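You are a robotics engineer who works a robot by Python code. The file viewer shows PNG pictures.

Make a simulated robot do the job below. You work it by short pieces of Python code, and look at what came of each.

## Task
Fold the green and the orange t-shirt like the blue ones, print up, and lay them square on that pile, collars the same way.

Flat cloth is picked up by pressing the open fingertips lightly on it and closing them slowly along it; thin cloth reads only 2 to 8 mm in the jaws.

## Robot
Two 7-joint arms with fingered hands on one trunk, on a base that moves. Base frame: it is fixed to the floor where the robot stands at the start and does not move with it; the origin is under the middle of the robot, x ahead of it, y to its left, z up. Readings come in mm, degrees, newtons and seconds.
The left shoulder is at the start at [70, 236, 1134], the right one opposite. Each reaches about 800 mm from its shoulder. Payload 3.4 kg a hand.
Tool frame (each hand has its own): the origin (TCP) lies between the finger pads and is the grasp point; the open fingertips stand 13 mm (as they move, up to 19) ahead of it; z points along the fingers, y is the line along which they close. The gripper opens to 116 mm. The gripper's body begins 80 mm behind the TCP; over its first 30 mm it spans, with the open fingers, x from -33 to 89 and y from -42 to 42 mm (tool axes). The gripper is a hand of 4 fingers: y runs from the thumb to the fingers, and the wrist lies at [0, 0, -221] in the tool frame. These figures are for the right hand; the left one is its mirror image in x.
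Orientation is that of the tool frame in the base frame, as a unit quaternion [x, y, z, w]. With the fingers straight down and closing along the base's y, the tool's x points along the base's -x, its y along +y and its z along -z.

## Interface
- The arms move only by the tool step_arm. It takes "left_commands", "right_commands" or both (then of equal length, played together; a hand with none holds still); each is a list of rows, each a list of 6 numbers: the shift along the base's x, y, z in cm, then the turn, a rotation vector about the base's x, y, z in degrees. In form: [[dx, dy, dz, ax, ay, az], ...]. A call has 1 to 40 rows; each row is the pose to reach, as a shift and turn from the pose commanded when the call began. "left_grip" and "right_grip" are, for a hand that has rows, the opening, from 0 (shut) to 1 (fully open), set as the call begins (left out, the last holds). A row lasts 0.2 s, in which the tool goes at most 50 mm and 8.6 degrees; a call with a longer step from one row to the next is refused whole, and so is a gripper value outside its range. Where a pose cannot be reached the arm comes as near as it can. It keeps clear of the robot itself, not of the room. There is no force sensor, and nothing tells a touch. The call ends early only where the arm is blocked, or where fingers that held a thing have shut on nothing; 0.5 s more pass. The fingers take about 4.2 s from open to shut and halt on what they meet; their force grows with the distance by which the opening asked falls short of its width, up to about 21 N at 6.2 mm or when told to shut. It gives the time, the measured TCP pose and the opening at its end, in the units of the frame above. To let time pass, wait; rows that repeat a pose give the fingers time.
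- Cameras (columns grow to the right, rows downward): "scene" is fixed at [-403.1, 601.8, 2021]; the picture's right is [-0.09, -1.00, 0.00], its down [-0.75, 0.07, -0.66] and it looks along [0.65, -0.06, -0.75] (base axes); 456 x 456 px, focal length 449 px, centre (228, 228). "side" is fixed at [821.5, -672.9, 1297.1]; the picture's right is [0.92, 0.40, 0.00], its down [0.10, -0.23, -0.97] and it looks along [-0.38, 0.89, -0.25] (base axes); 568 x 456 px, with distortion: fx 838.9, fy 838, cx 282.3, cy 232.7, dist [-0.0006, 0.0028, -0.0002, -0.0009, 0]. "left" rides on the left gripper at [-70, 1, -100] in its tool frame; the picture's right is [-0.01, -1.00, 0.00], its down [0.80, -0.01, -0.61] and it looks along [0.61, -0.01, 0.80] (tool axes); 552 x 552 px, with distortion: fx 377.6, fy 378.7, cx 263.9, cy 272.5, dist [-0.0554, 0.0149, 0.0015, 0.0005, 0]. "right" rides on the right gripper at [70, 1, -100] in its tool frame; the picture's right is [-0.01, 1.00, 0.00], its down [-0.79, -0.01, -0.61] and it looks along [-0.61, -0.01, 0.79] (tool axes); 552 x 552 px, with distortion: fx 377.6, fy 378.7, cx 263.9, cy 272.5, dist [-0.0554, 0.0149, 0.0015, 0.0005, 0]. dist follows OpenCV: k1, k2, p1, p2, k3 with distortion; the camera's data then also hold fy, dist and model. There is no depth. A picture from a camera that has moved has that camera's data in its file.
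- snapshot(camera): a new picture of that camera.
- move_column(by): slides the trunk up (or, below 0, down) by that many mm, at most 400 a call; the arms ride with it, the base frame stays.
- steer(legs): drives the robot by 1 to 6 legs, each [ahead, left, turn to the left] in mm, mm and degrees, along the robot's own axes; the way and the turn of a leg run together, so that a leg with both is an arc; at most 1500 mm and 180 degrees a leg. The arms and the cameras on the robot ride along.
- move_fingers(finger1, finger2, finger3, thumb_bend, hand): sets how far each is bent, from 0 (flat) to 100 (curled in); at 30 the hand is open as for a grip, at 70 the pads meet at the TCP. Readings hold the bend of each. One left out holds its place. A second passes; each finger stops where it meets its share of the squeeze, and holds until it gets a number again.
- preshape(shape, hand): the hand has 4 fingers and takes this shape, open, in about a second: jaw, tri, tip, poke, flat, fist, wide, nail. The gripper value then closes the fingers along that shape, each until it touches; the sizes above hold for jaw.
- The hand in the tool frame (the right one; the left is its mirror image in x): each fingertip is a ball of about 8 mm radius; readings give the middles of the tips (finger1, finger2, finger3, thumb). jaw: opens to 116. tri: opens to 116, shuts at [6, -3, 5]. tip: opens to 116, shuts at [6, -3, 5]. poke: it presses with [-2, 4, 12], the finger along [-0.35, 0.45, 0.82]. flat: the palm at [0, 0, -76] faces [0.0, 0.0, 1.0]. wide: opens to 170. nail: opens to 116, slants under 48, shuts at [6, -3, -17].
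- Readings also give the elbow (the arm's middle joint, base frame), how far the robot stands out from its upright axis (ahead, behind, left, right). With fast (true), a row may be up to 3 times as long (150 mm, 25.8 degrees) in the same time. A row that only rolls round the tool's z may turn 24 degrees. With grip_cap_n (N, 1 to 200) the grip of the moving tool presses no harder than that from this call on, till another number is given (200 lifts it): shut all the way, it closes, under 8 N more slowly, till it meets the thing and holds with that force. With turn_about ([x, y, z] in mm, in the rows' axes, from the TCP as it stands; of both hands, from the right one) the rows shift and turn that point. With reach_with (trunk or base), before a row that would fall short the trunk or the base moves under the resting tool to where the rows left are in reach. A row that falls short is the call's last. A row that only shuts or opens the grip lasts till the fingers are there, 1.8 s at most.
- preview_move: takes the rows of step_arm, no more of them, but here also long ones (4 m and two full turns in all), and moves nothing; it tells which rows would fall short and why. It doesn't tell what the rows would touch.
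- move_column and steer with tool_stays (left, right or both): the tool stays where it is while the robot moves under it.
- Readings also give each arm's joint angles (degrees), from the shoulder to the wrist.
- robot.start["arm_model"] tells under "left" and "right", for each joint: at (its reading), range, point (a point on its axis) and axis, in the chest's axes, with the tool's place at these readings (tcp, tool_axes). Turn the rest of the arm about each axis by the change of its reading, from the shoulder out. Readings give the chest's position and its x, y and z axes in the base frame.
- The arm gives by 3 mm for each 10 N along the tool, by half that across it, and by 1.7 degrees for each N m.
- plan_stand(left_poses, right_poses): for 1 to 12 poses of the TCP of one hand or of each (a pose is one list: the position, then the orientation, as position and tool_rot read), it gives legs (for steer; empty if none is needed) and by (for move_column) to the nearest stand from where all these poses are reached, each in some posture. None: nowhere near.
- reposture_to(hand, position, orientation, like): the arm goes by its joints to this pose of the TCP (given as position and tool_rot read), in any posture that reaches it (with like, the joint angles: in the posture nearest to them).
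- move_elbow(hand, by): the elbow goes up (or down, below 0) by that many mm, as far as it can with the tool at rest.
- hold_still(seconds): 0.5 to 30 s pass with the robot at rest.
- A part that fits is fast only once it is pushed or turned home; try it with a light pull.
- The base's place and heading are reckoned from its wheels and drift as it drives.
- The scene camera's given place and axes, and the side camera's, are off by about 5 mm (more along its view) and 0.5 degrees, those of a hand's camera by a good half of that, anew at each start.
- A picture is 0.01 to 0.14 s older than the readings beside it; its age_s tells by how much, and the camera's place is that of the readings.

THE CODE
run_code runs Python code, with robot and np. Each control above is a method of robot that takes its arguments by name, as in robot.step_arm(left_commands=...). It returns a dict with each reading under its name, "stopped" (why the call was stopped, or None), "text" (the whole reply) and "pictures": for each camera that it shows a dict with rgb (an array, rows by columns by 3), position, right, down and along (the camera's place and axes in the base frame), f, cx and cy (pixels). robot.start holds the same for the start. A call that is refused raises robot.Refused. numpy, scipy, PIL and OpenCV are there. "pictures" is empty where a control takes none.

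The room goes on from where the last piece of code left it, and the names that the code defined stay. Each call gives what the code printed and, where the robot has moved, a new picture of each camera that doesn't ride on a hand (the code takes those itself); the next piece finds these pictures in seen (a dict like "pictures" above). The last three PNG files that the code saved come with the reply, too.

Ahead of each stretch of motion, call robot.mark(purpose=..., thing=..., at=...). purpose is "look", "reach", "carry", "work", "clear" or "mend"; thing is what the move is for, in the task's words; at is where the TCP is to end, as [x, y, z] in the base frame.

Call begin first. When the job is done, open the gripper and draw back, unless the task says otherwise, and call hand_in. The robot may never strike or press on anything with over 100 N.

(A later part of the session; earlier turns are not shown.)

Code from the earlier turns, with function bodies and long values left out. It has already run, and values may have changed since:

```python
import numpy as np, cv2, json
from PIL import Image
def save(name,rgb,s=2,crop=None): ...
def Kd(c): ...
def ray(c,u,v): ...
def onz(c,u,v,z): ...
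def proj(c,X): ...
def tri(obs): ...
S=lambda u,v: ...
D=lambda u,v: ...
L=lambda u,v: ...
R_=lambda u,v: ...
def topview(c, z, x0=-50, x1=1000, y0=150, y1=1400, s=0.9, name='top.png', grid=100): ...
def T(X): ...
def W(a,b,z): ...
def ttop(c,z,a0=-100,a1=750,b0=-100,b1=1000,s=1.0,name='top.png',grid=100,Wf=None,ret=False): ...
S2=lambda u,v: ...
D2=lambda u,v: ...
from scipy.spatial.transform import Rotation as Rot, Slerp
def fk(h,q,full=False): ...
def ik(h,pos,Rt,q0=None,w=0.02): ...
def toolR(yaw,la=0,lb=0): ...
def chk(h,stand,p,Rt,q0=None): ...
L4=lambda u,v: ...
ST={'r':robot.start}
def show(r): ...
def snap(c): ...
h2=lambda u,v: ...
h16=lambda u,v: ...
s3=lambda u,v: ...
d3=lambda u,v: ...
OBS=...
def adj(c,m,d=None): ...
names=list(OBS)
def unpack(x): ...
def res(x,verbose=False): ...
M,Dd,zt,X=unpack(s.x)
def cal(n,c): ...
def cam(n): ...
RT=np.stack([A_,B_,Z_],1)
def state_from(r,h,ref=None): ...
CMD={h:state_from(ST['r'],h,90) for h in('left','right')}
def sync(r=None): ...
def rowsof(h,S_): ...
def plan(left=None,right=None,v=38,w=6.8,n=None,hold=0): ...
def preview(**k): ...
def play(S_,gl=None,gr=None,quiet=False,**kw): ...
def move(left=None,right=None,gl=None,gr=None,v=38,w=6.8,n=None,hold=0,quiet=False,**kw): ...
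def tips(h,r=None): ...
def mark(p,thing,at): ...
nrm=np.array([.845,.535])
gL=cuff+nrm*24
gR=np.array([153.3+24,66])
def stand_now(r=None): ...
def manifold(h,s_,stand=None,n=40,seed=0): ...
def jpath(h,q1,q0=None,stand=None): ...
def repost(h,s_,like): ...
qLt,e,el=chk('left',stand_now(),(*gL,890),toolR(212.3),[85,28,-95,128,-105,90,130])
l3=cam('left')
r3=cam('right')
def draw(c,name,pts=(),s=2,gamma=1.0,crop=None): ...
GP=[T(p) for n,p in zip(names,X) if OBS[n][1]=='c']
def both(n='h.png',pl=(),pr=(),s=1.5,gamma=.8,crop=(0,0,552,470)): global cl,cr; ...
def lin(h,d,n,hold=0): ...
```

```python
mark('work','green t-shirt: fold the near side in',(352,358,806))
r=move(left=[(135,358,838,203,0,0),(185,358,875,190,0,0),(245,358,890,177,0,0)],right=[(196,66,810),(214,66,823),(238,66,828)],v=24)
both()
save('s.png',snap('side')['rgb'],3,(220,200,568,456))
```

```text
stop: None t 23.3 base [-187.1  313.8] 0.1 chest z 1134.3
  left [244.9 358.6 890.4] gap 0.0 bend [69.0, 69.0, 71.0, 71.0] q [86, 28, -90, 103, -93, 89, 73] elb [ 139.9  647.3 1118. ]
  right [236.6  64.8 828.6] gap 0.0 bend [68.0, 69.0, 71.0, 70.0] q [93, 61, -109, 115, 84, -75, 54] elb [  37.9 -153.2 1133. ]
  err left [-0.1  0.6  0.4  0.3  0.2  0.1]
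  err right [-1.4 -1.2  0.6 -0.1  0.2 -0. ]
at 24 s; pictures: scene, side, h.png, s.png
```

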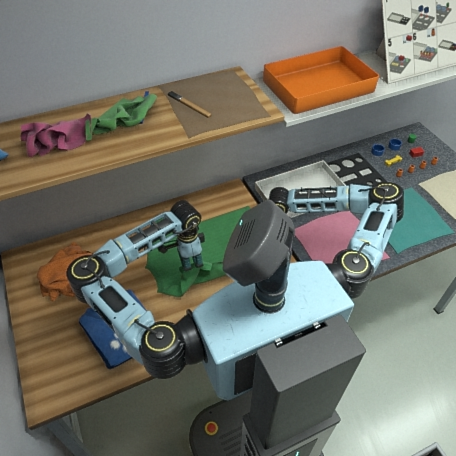

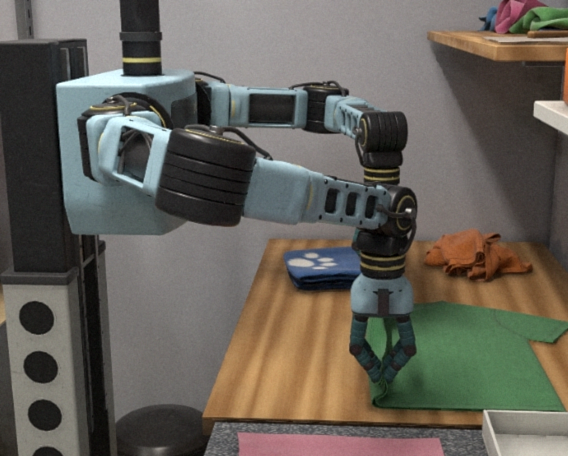

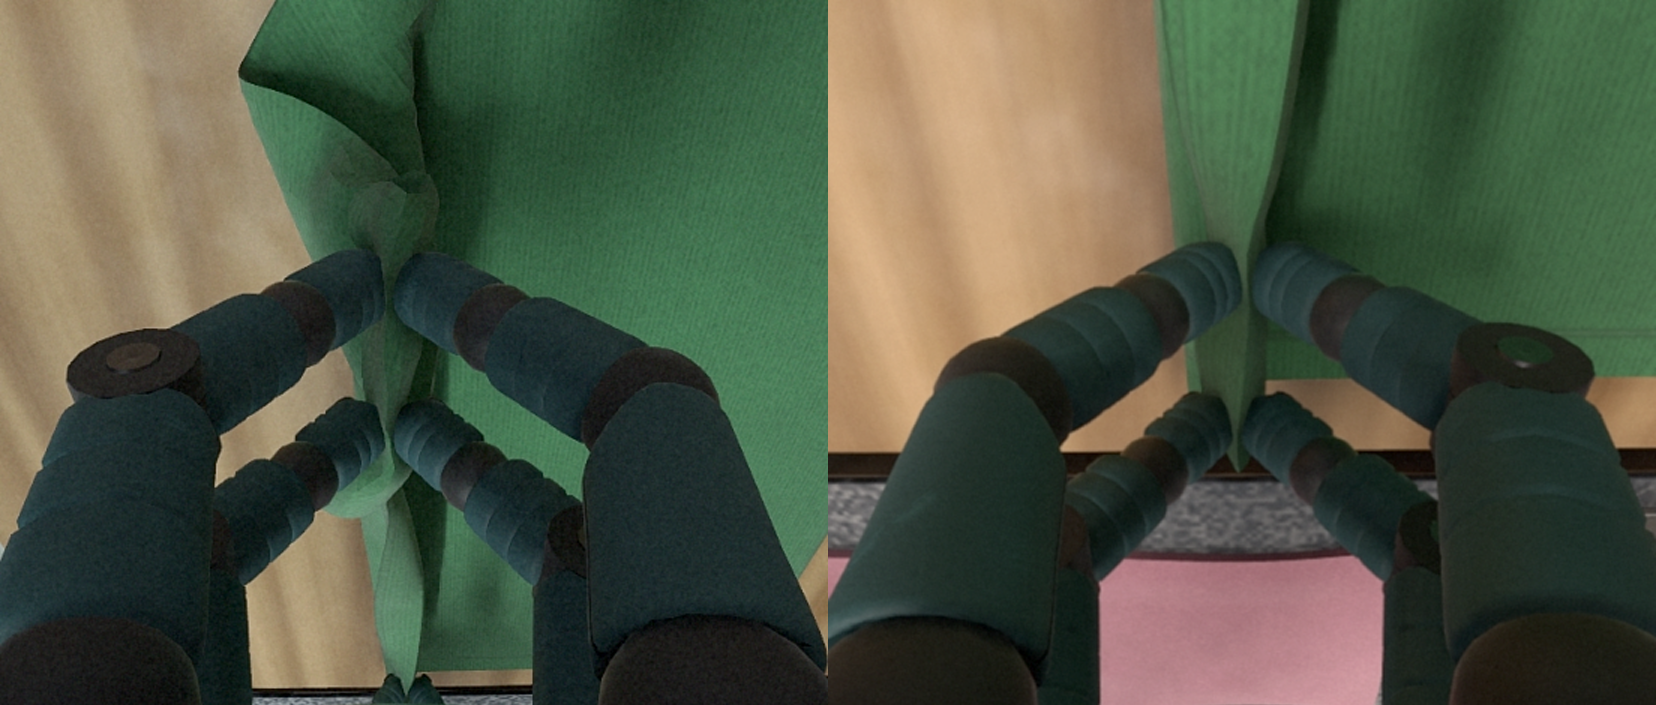

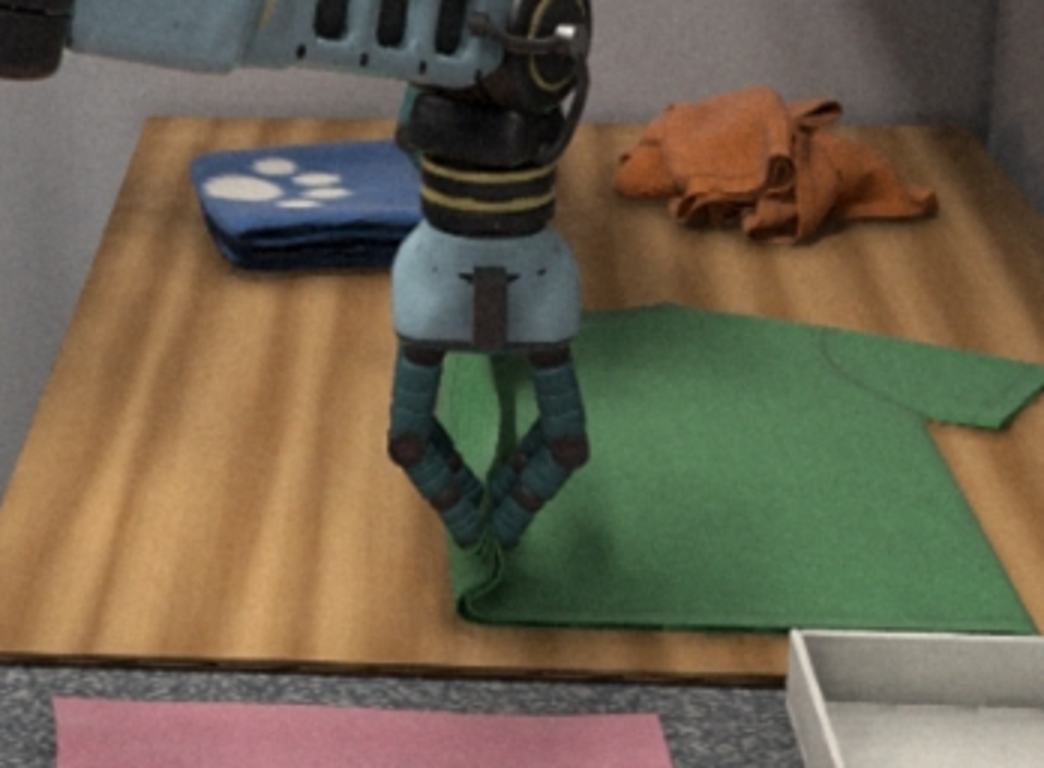

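```python
k=dict(left=[(300,358,865,165,2,0),(335,358,830,154,5,0),(350,358,806,149,8,0)],right=[(256,66,821,0,7,0),(268,66,811,0,14,0),(275,66,803,0,20,0)],v=22)
preview(**k)
r=move(**k)
both()
save('s.png',snap('side')['rgb'],3,(220,200,568,456))
ttop(cam('scene'),786,0,660,-20,780,1.3,'t1.png',50)
```

```text
8 rows: every row is in reach
left fingertips at the last pose, as now bent (base frame): [[526.0, 692.0, 800.0], [518.0, 655.0, 804.0], [533.0, 651.0, 802.0], [541.0, 688.0, 800.0]]
right fingertips at the last pose, as now bent (base frame): [[556.0, 390.0, 795.0], [567.0, 354.0, 795.0], [552.0, 349.0, 800.0], [541.0, 385.0, 799.0]]
stop: None t 25.8 base [-187.1  313.8] 0.1 chest z 1131.9
  left [350.5 357.9 805.8] gap 0.0 bend [69.0, 69.0, 71.0, 72.0] q [79, 9, -92, 55, -91, 86, 16] elb [ 154.4  559.  1079. ]
  right [273.9  64.7 803.5] gap 0.0 bend [68.0, 69.0, 70.0, 70.0] q [88, 42, -109, 81, 104, -86, 36] elb [ 103.6  -90.  1116. ]
  err left [ 0.5 -0.1 -0.2 -0.1  0.1  0. ]
  err right [-1.1 -1.3  0.5 -0.  -0.2  0. ]
at 26 s; pictures: scene, side, h.png, s.png, t1.png
```

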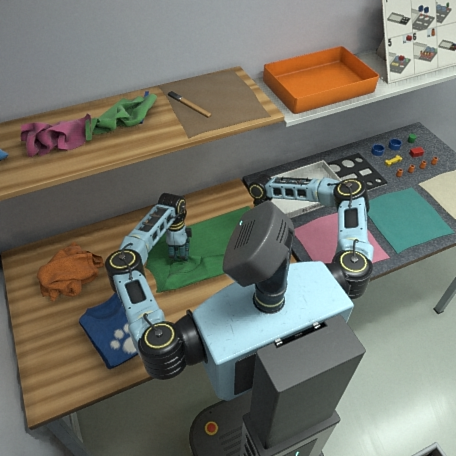

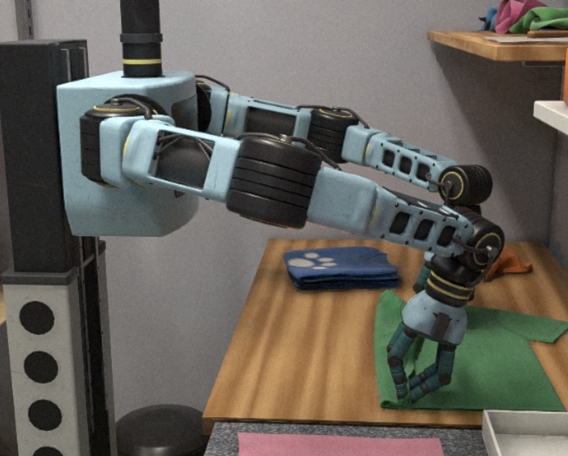

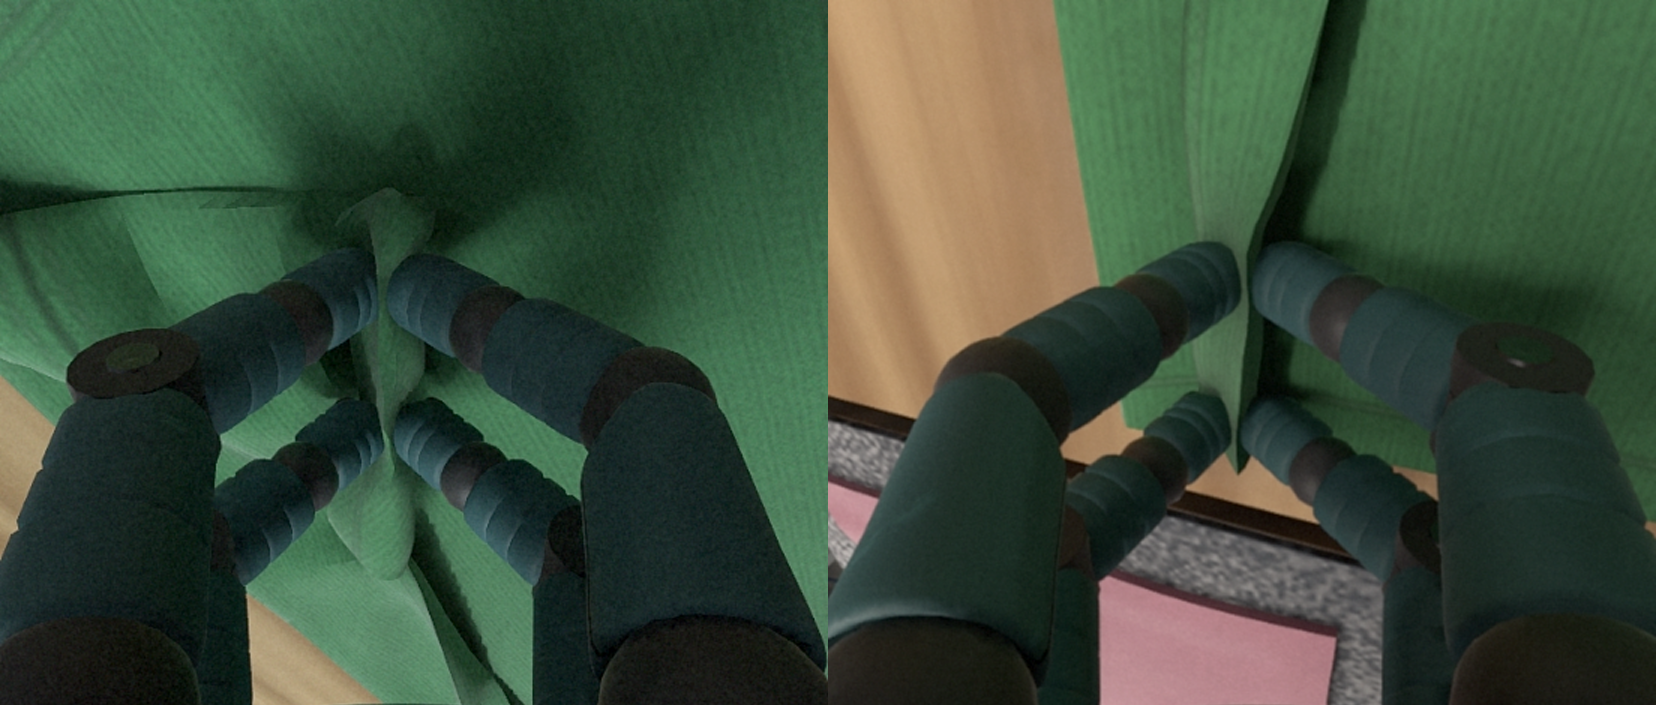

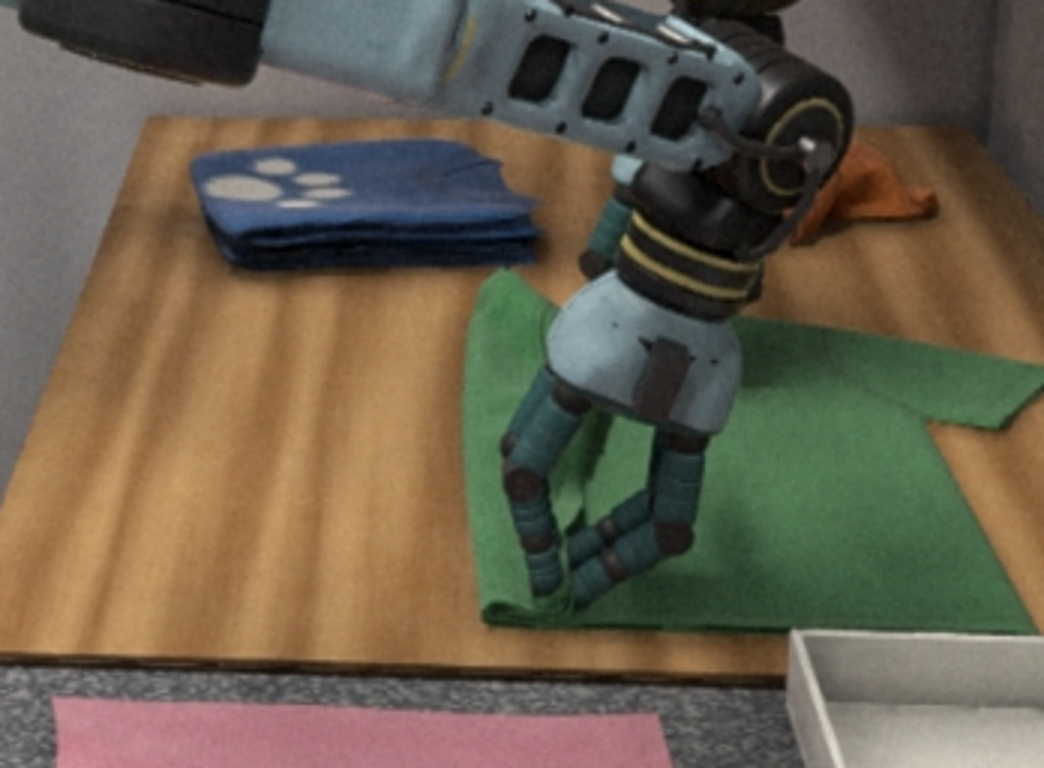

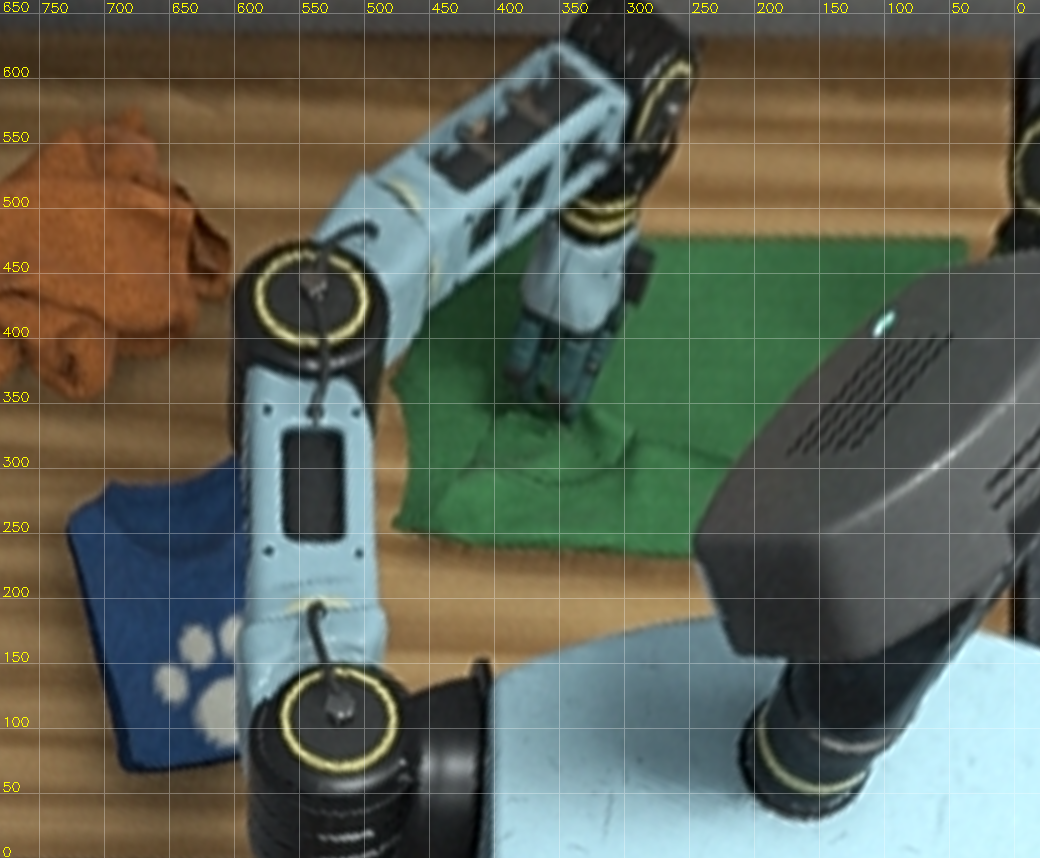

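```python
sdc=cam('side')
D3=lambda u,v:(220+(u+.5)/3-.5,200+(v+.5)/3-.5)
print([T(onz(sdc,*D3(u,v),z)) for u,v,z in[(482,615,785),(470,500,785),(463,400,785),(468,330,785)]], T(tri([(sdc,*D3(500,270)),(cam('scene'),*proj(cam('scene'),W(255,478,786))[0])])[0]))
mark('clear','green t-shirt: let go of the near flap',(364,349,806))
r=play({'left':lin('left',[12,-7.5,0],5,1),'right':lin('right',[14,0,2],5,1)},gl=26,gr=26)
both()
save('s.png',snap('side')['rgb'],3,(220,200,568,456))
```

```text
[array([236.5,  34.9, 785. ]), array([235.2, 162.4, 785. ]), array([235.6, 298.3, 785. ]), array([241.9, 412. , 785. ])] [257.2 479.5 796. ]
stop: None t 28.1 base [-187.1  313.8] 0.1 chest z 1131.9
  left [362.4 349.9 805.9] gap 27.4 bend [61.0, 61.0, 61.0, 60.0] q [79, 4, -92, 48, -91, 86, 12] elb [ 154.6  537.8 1079. ]
  right [288.2  65.  805.2] gap 27.4 bend [61.0, 61.0, 61.0, 61.0] q [88, 40, -108, 76, 104, -87, 34] elb [ 111.3  -79.9 1114. ]
  err left [ 0.4 -0.6 -0.1 -0.1  0.1  0. ]
  err right [-0.8 -1.   0.2 -0.  -0.2  0. ]
at 28 s; pictures: scene, side, h.png, s.png
```

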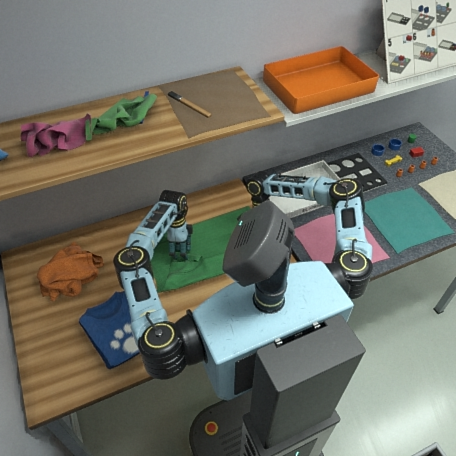

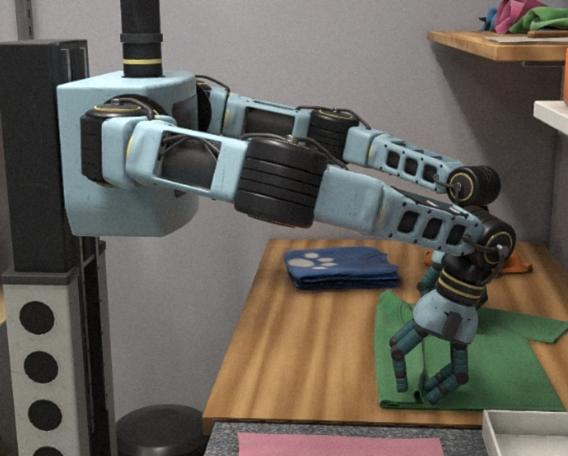

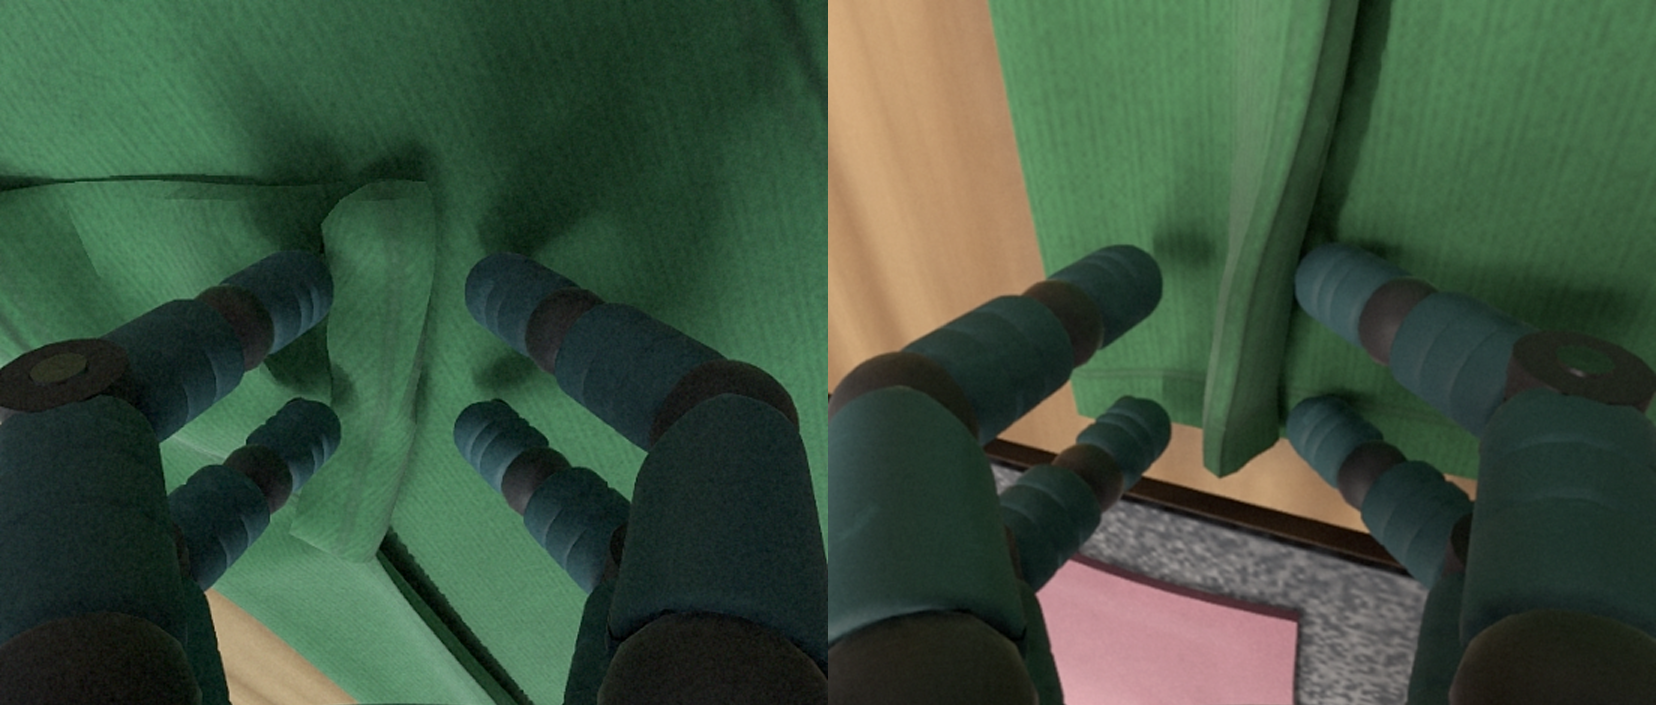

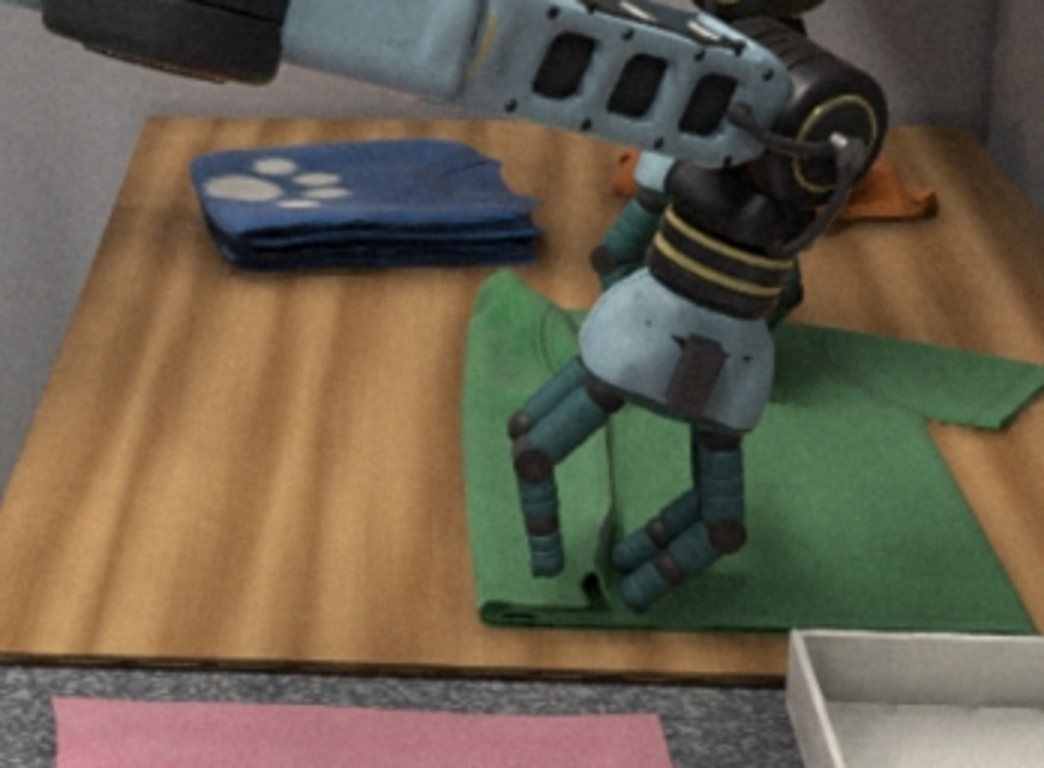

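```python
mark('work','green t-shirt: smooth the near flap flat',(410,320,815))
r=move(left=[(368,346,803,149,0,0),(405,323,803,149,0,0),(416,316,815,149,-3,0)],right=[(294,66,803,0,2,0),(335,66,803,0,0,0),(348,66,815,0,0,0)],v=12,w=5)
both()
save('s.png',snap('side')['rgb'],3,(220,200,568,456))
ttop(cam('scene'),786,0,660,-20,780,1.3,'t1.png',50)
```

```text
stop: None t 31.4 base [-187.1  313.8] 0.1 chest z 1133.9
  left [415.9 315.6 815.1] gap 27.4 bend [61.0, 61.0, 61.0, 60.0] q [80, -8, -93, 29, -96, 78, 7] elb [ 147.   478.1 1088. ]
  right [346.7  65.  815.1] gap 27.2 bend [61.0, 61.0, 61.0, 61.0] q [90, 44, -107, 84, 92, -73, 39] elb [  99.5  -96.  1126. ]
  err left [-0.1 -0.4  0.1 -0.  -0.  -0.1]
  err right [-1.3 -1.   0.1  0.1 -0.1 -0.1]
at 31 s; pictures: scene, side, h.png, s.png, t1.png
```

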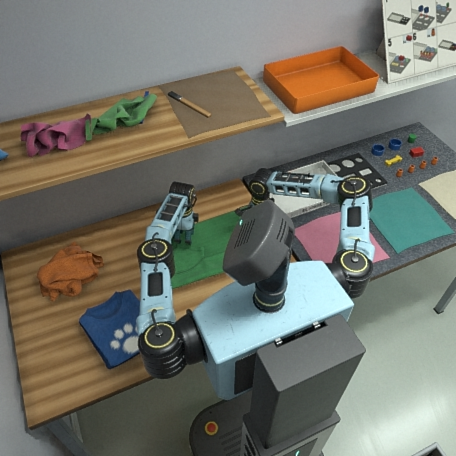

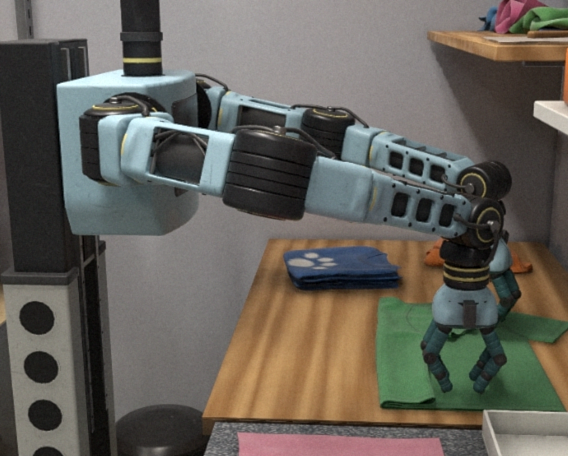

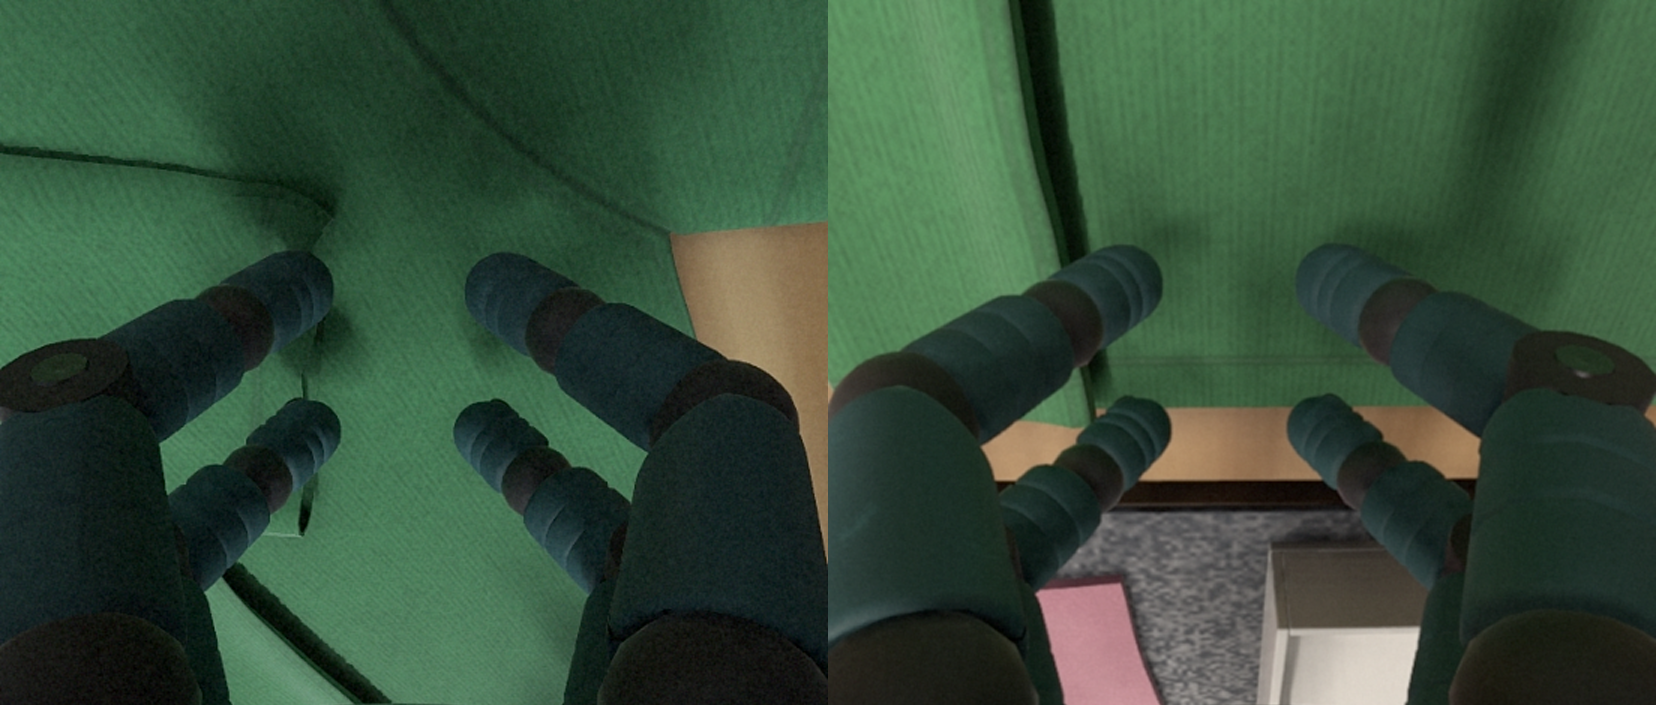

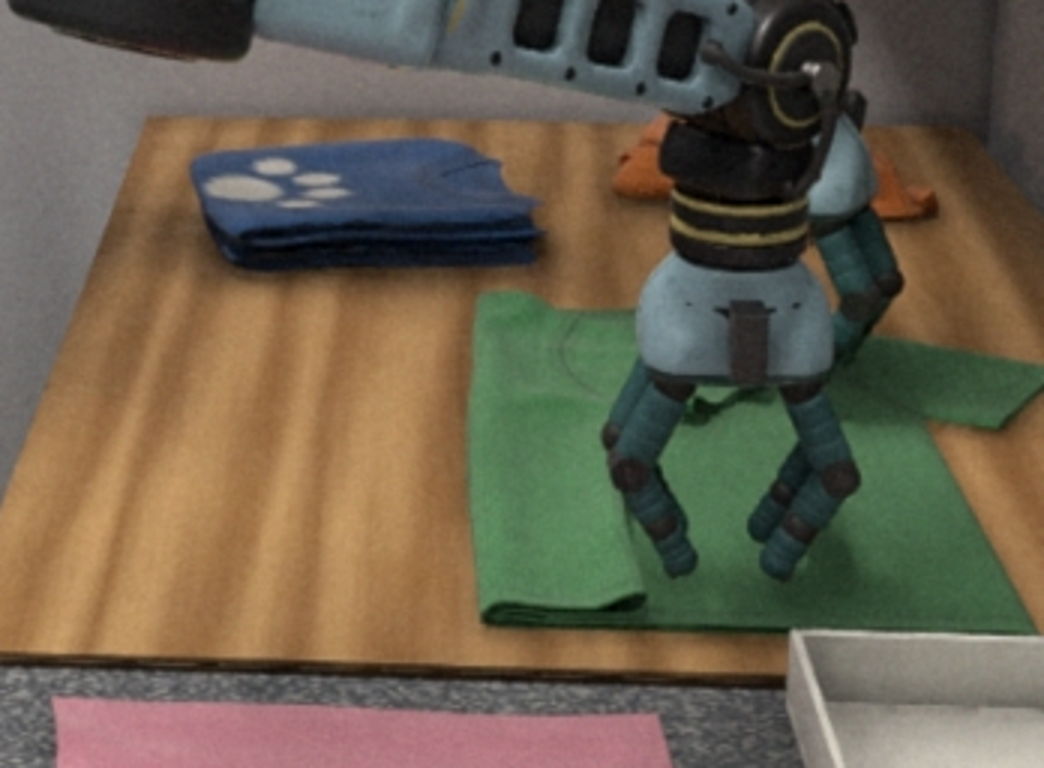

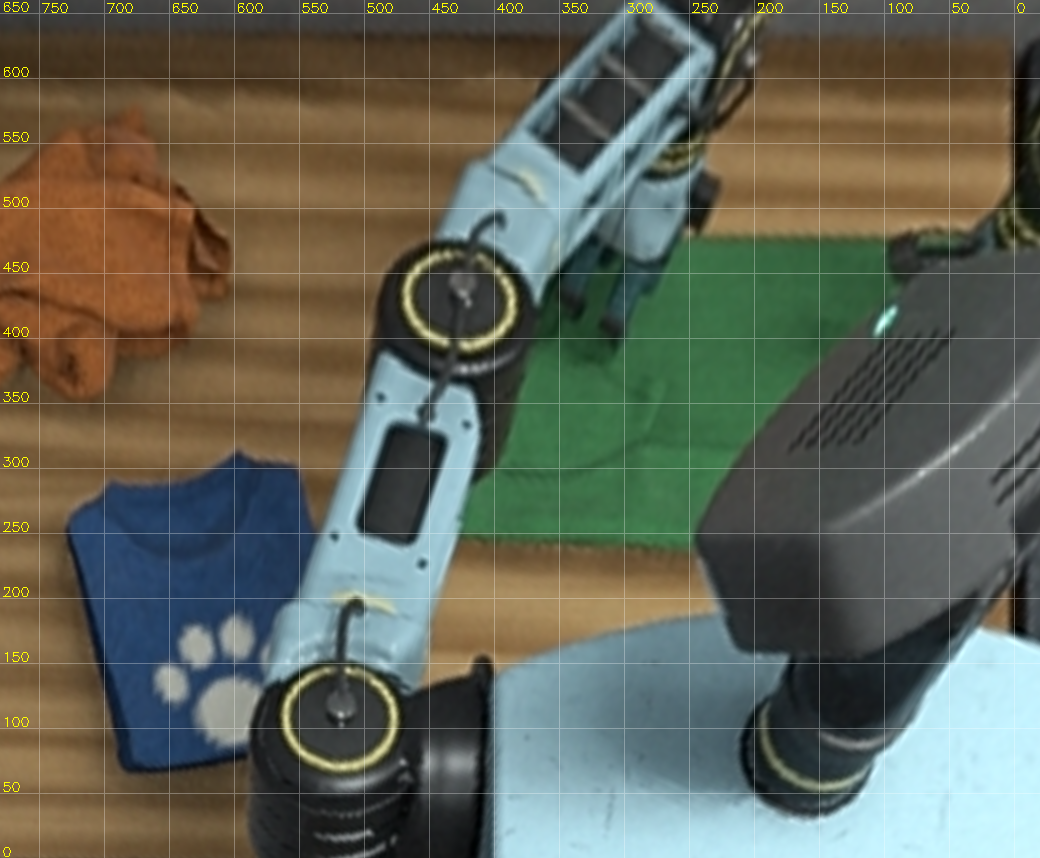

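```python
sdc=cam('side')
print([T(onz(sdc,*D3(u,v),z)) for u,v,z in[(482,615,785),(470,500,785),(468,400,785),(475,330,785),(478,298,787),(646,600,788)]])
mark('reach','green t-shirt: far sleeve and far hem corner',(556,316,815))
r=robot.steer(legs=[[140,0,0]]); show(r); sync(r)
both(pl=GP,pr=GP+[(490,34,781)])
```

```text
[array([236.5,  34.9, 785. ]), array([235.2, 162.4, 785. ]), array([238.4, 298.5, 785. ]), array([246. , 412.2, 785. ]), array([249.6, 464.5, 787. ]), array([310.8,  48.1, 788. ])]
stop: None t 33.6 base [-47.4 310.5] -0.3 chest z 1133.9
  left [558.2 316.2 815.2] gap 27.4 bend [61.0, 61.0, 61.0, 60.0] q [80, -8, -93, 29, -96, 78, 7] elb [ 290.   479.3 1088. ]
  right [488.6  65.8 816.1] gap 27.2 bend [61.0, 61.0, 61.0, 61.0] q [90, 44, -107, 84, 92, -73, 39] elb [ 242.1  -95.7 1126. ]
at 34 s; pictures: scene, side, h.png
```

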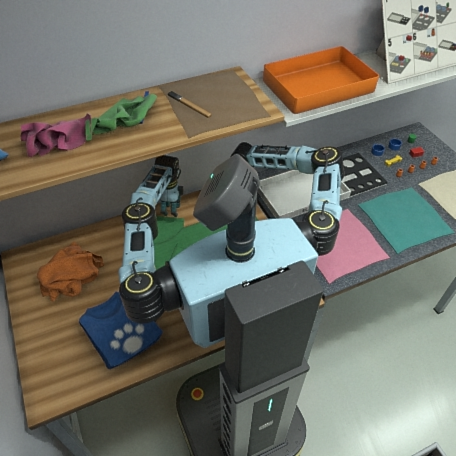

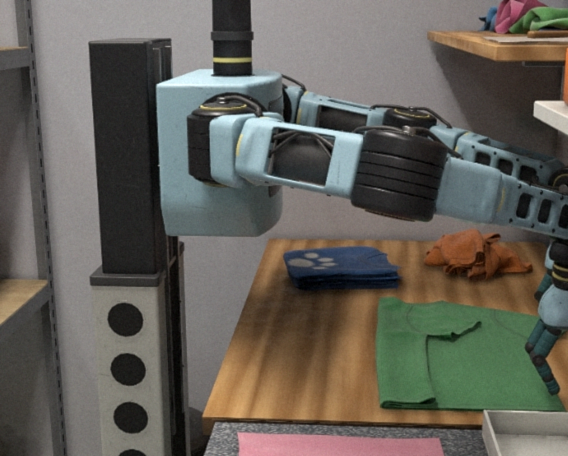

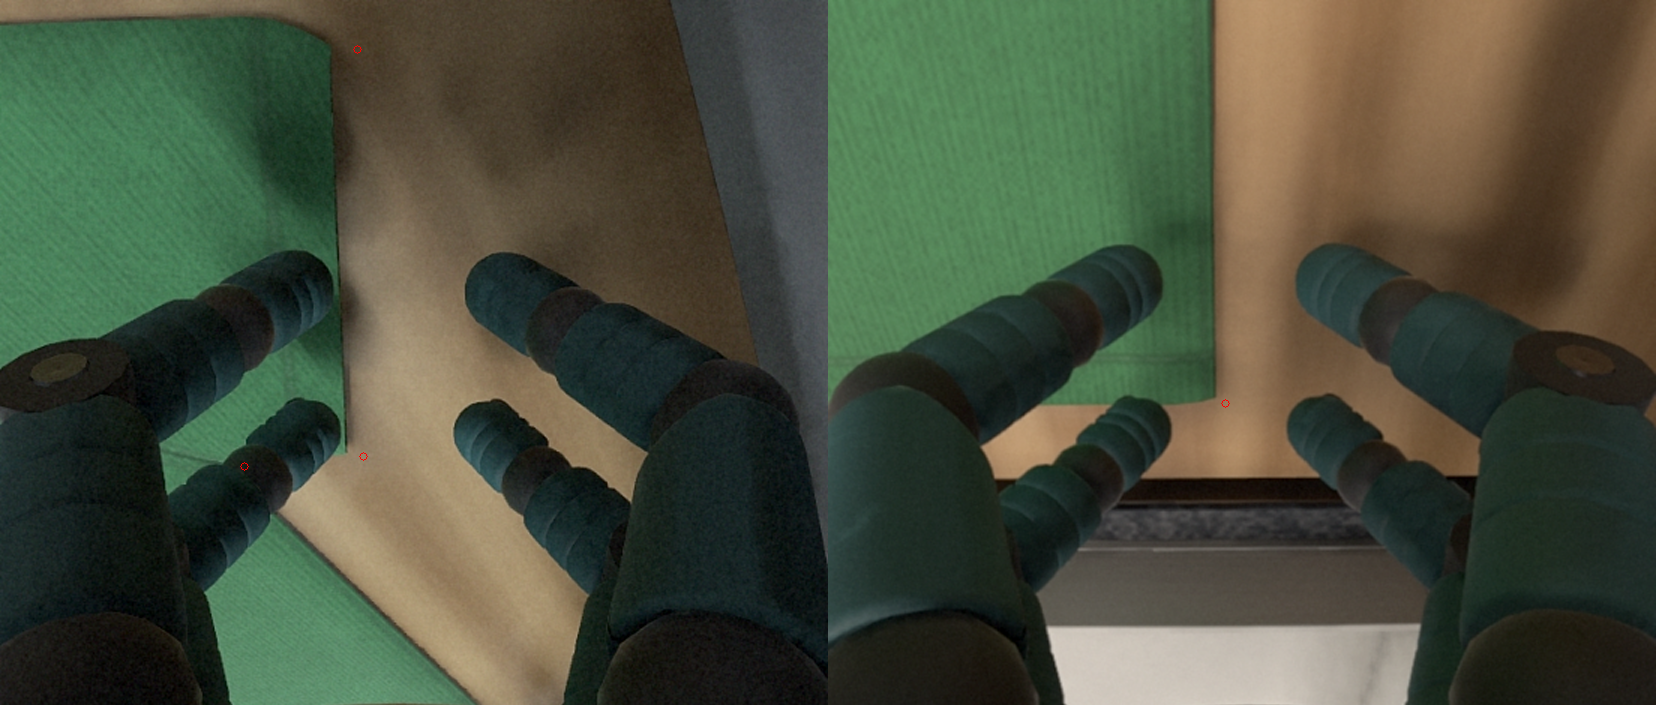

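```python
def hl(u,v,z=783,c=None): return T(onz(c or cl,(u+.5)/1.5-.5,(v+.5)/1.5-.5,z))
def hr(u,v,z=783,c=None): return T(onz(c or cr,(u-828+.5)/1.5-.5,(v+.5)/1.5-.5,z))
p1=hl(330,45);p2=hl(346,453);p3=hr(1216,398);p4=hr(1213,10);print(p1,p2,p3,p4)
d=(p2-p1)[:2];d/=np.linalg.norm(d); nrm=np.array([d[1],-d[0]]); nrm=nrm if nrm[0]<0 else -nrm
yawL=np.degrees(np.arctan2(nrm[1],nrm[0]))
gL=p1[:2]+38*d+nrm*23; gR=np.array([p3[0]-23,65]); print(d,nrm,yawL,gL,gR)
mark('reach','green t-shirt: far sleeve and far hem corner',(*gL,792))
r=move(left=[(*gL,808,yawL,0,0),(*gL,792,yawL,0,0)],right=[(*gR,808,0,0,0),(*gR,792,0,0,0)],v=14,gl=30,gr=30)
both()
```

```text
[578.2 373.9 783. ] [522.1 283.2 783. ] [487.5  37.4 783. ] [488.2 130.7 783. ]
[-0.52603177 -0.85046492] [-0.85046492  0.52603177] 148.2622722981638 [538.65009955 353.68106396] [464.5  65. ]
stop: None t 35.1 base [-47.3 310.3] -0.3 chest z 1134.2
  left [537.9 354.1 794.8] gap 31.0 bend [60.0, 60.0, 60.0, 59.0] q [78, 4, -93, 45, -95, 79, 10] elb [ 296.3  535.3 1078. ]
  right [464.1  64.7 794.4] gap 30.7 bend [60.0, 60.0, 61.0, 59.0] q [88, 47, -108, 89, 89, -70, 42] elb [ 231.9 -107.  1118. ]
  err left [-0.7  0.4  2.8 -0.3 -0.1  0.2]
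  err right [-0.4 -0.3  2.4  0.  -0.  -0.2]
at 35 s; pictures: scene, side, h.png
```

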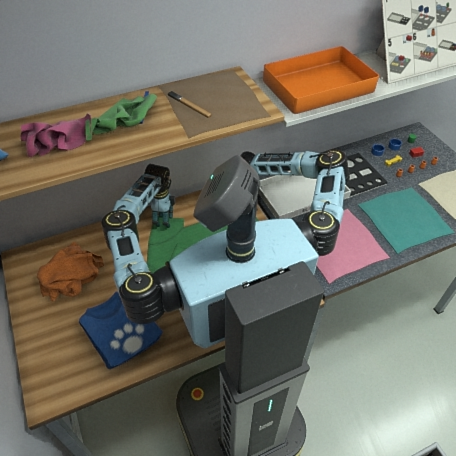

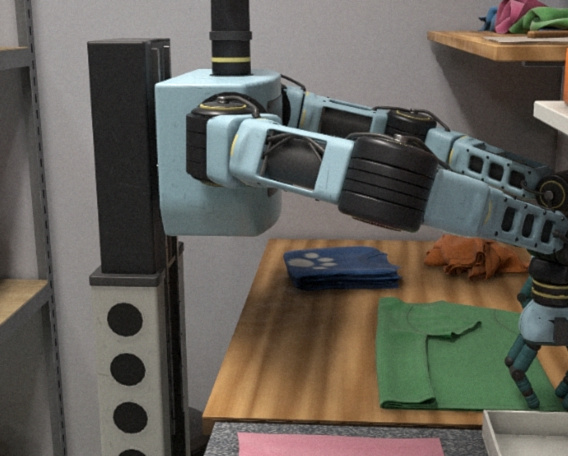

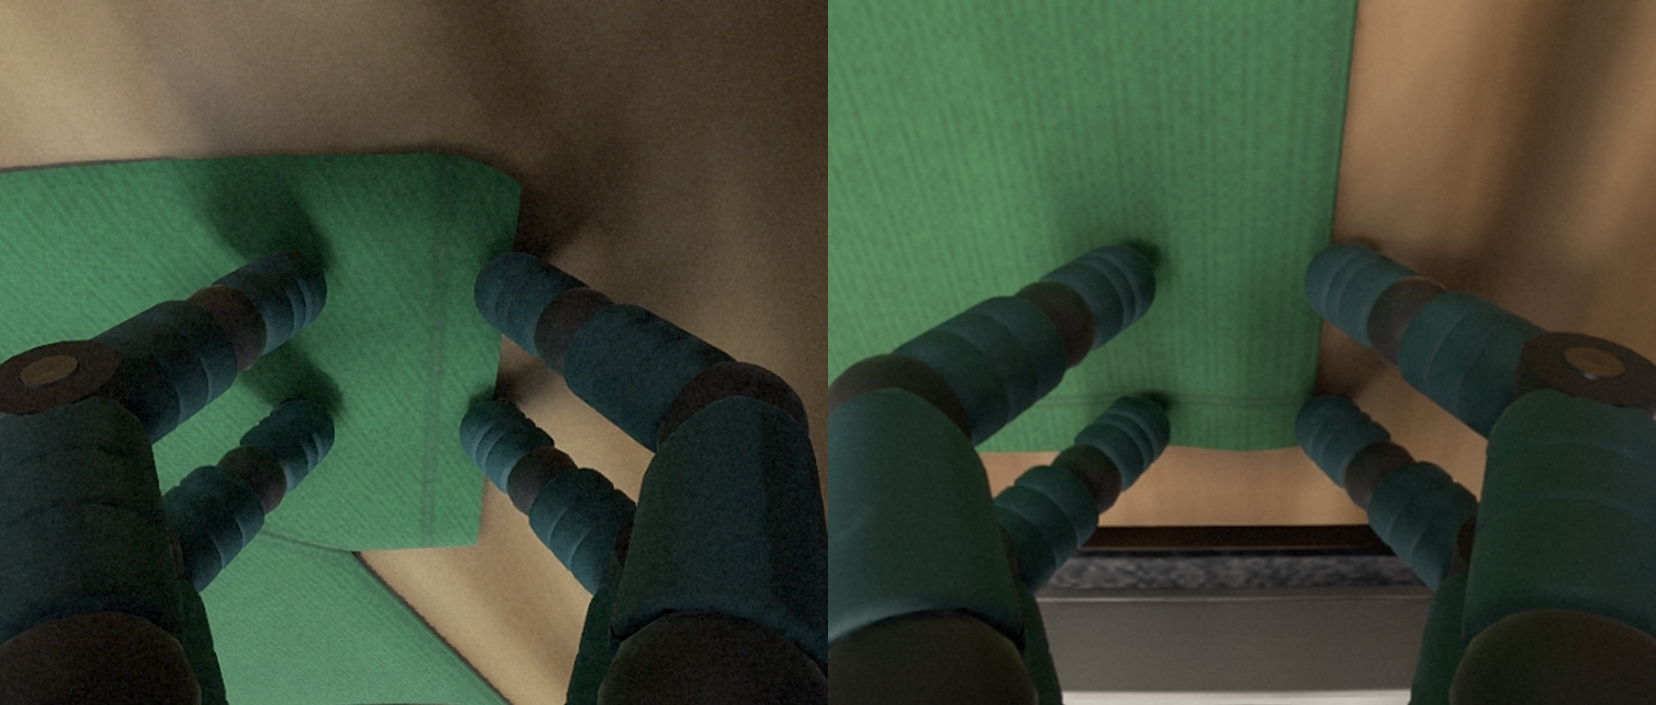

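```python
mark('work','green t-shirt: fold the far side in',(311,359,810))
r=play({'left':lin('left',[*(nrm*10),0],5,3),'right':lin('right',[-10,0,0],5,3)},gl=0,gr=0)
both('h0.png')
b_=CMD['left'][1]
k=dict(left=[(508,b_,836,157,0,0),(462,b_,872,170,0,0),(408,b_,885,183,-3,0),(358,b_,865,197,-7,0),(326,b_,833,207,-10,0),(312,b_,811,211,-12,0)],
       right=[(446,65,810,0,0,0),(429,65,822,0,0,0),(408,65,826,0,-2,0),(392,65,820,0,-7,0),(381,65,811,0,-12,0),(374,65,803,0,-15,0)],v=26)
preview(**k)
```

```text
stop: None t 37.4 base [-47.3 310.4] -0.3 chest z 1133.9
  left [529.5 359.5 794. ] gap 1.4 bend [67.0, 69.0, 71.0, 70.0] q [79, 7, -94, 51, -96, 79, 13] elb [ 296.3  551.1 1078. ]
  right [455.1  65.  794.1] gap 7.7 bend [72.0, 71.0, 70.0, 66.0] q [88, 48, -108, 92, 88, -70, 44] elb [ 226.8 -112.7 1118. ]
  err left [-0.6  0.6  2.  -0.2 -0.   0.1]
  err right [ 0.6  0.   2.1  0.  -0.2 -0.1]
13 rows: every row is in reach
left fingertips at the last pose, as now bent (base frame): [[474.0, 663.0, 803.0], [504.0, 641.0, 808.0], [514.0, 653.0, 811.0], [484.0, 675.0, 805.0]]
right fingertips at the last pose, as now bent (base frame): [[646.0, 421.0, 800.0], [661.0, 386.0, 802.0], [646.0, 381.0, 797.0], [633.0, 416.0, 796.0]]
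at 38 s; pictures: scene, side, h0.png
```

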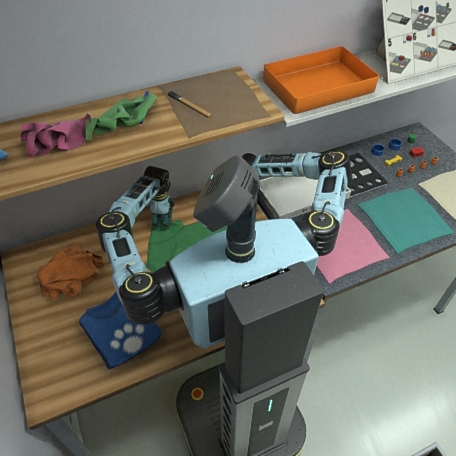

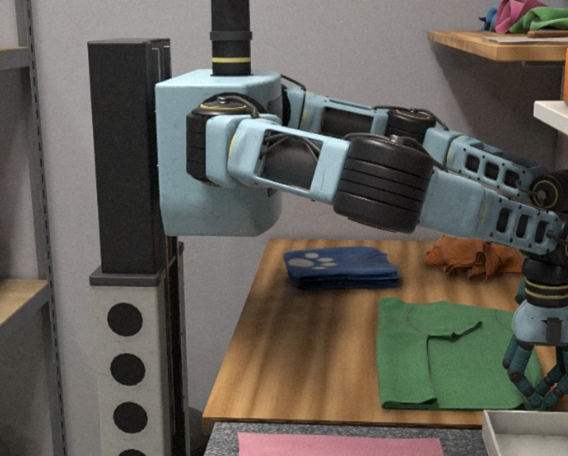

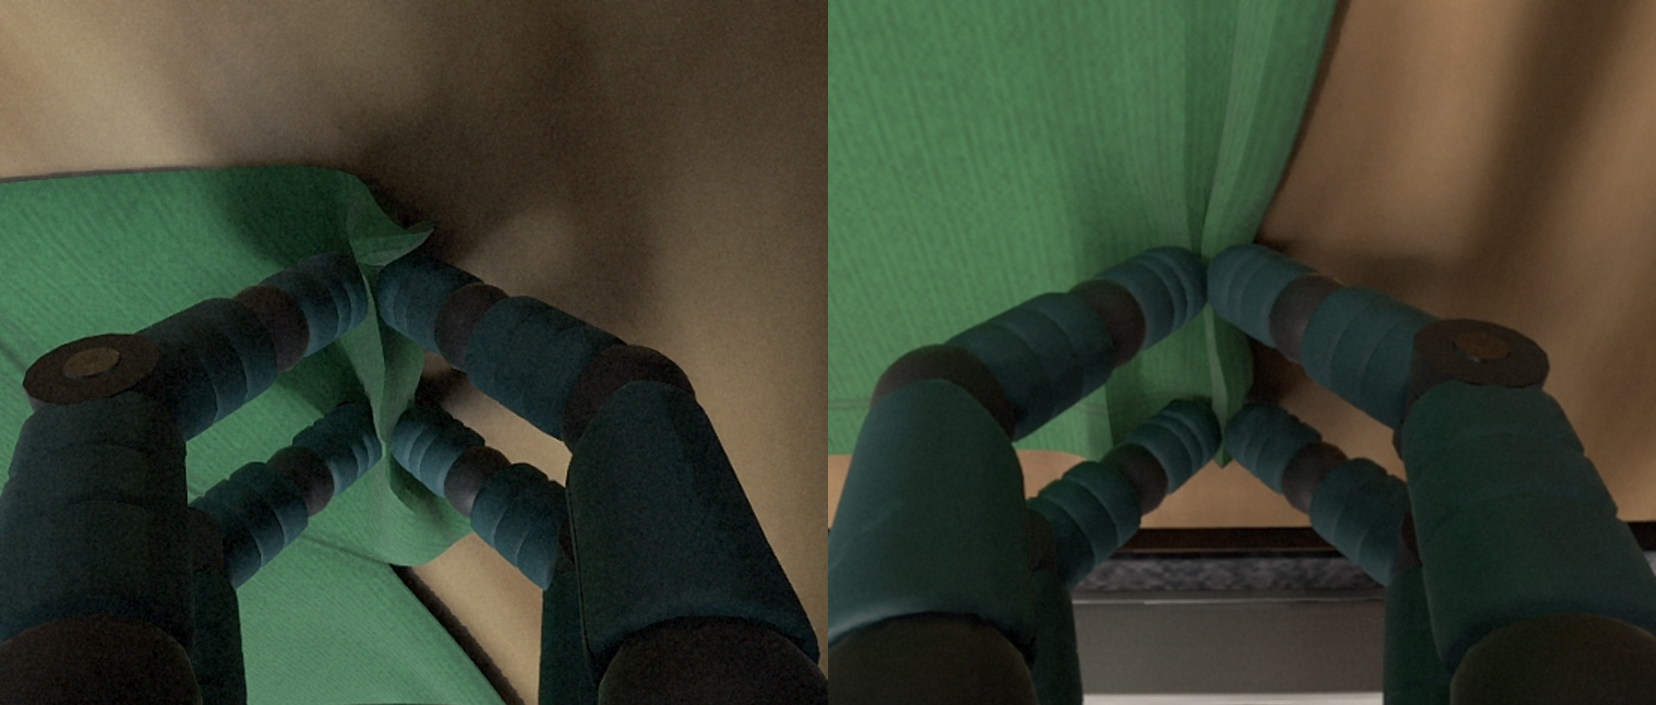

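```python
r=move(**k)
both()
sdc=cam('side')
save('s.png',sdc['rgb'],3,(220,200,568,456))
```

```text
stop: None t 41.5 base [-47.3 310.4] -0.3 chest z 1133.9
  left [312.9 359.7 810.8] gap 1.1 bend [68.0, 69.0, 71.0, 70.0] q [77, 31, -100, 125, -121, 84, 128] elb [ 269.7  662.5 1072.9]
  right [373.8  65.2 803.2] gap 7.8 bend [72.0, 71.0, 70.0, 66.0] q [90, 68, -113, 127, 61, -65, 66] elb [ 151.6 -169.6 1122. ]
  err left [ 0.9  0.7 -0.2 -0.  -0.   0.1]
  err right [-0.2  0.2  0.2  0.   0.2 -0.1]
at 42 s; pictures: scene, side, h.png, s.png
```

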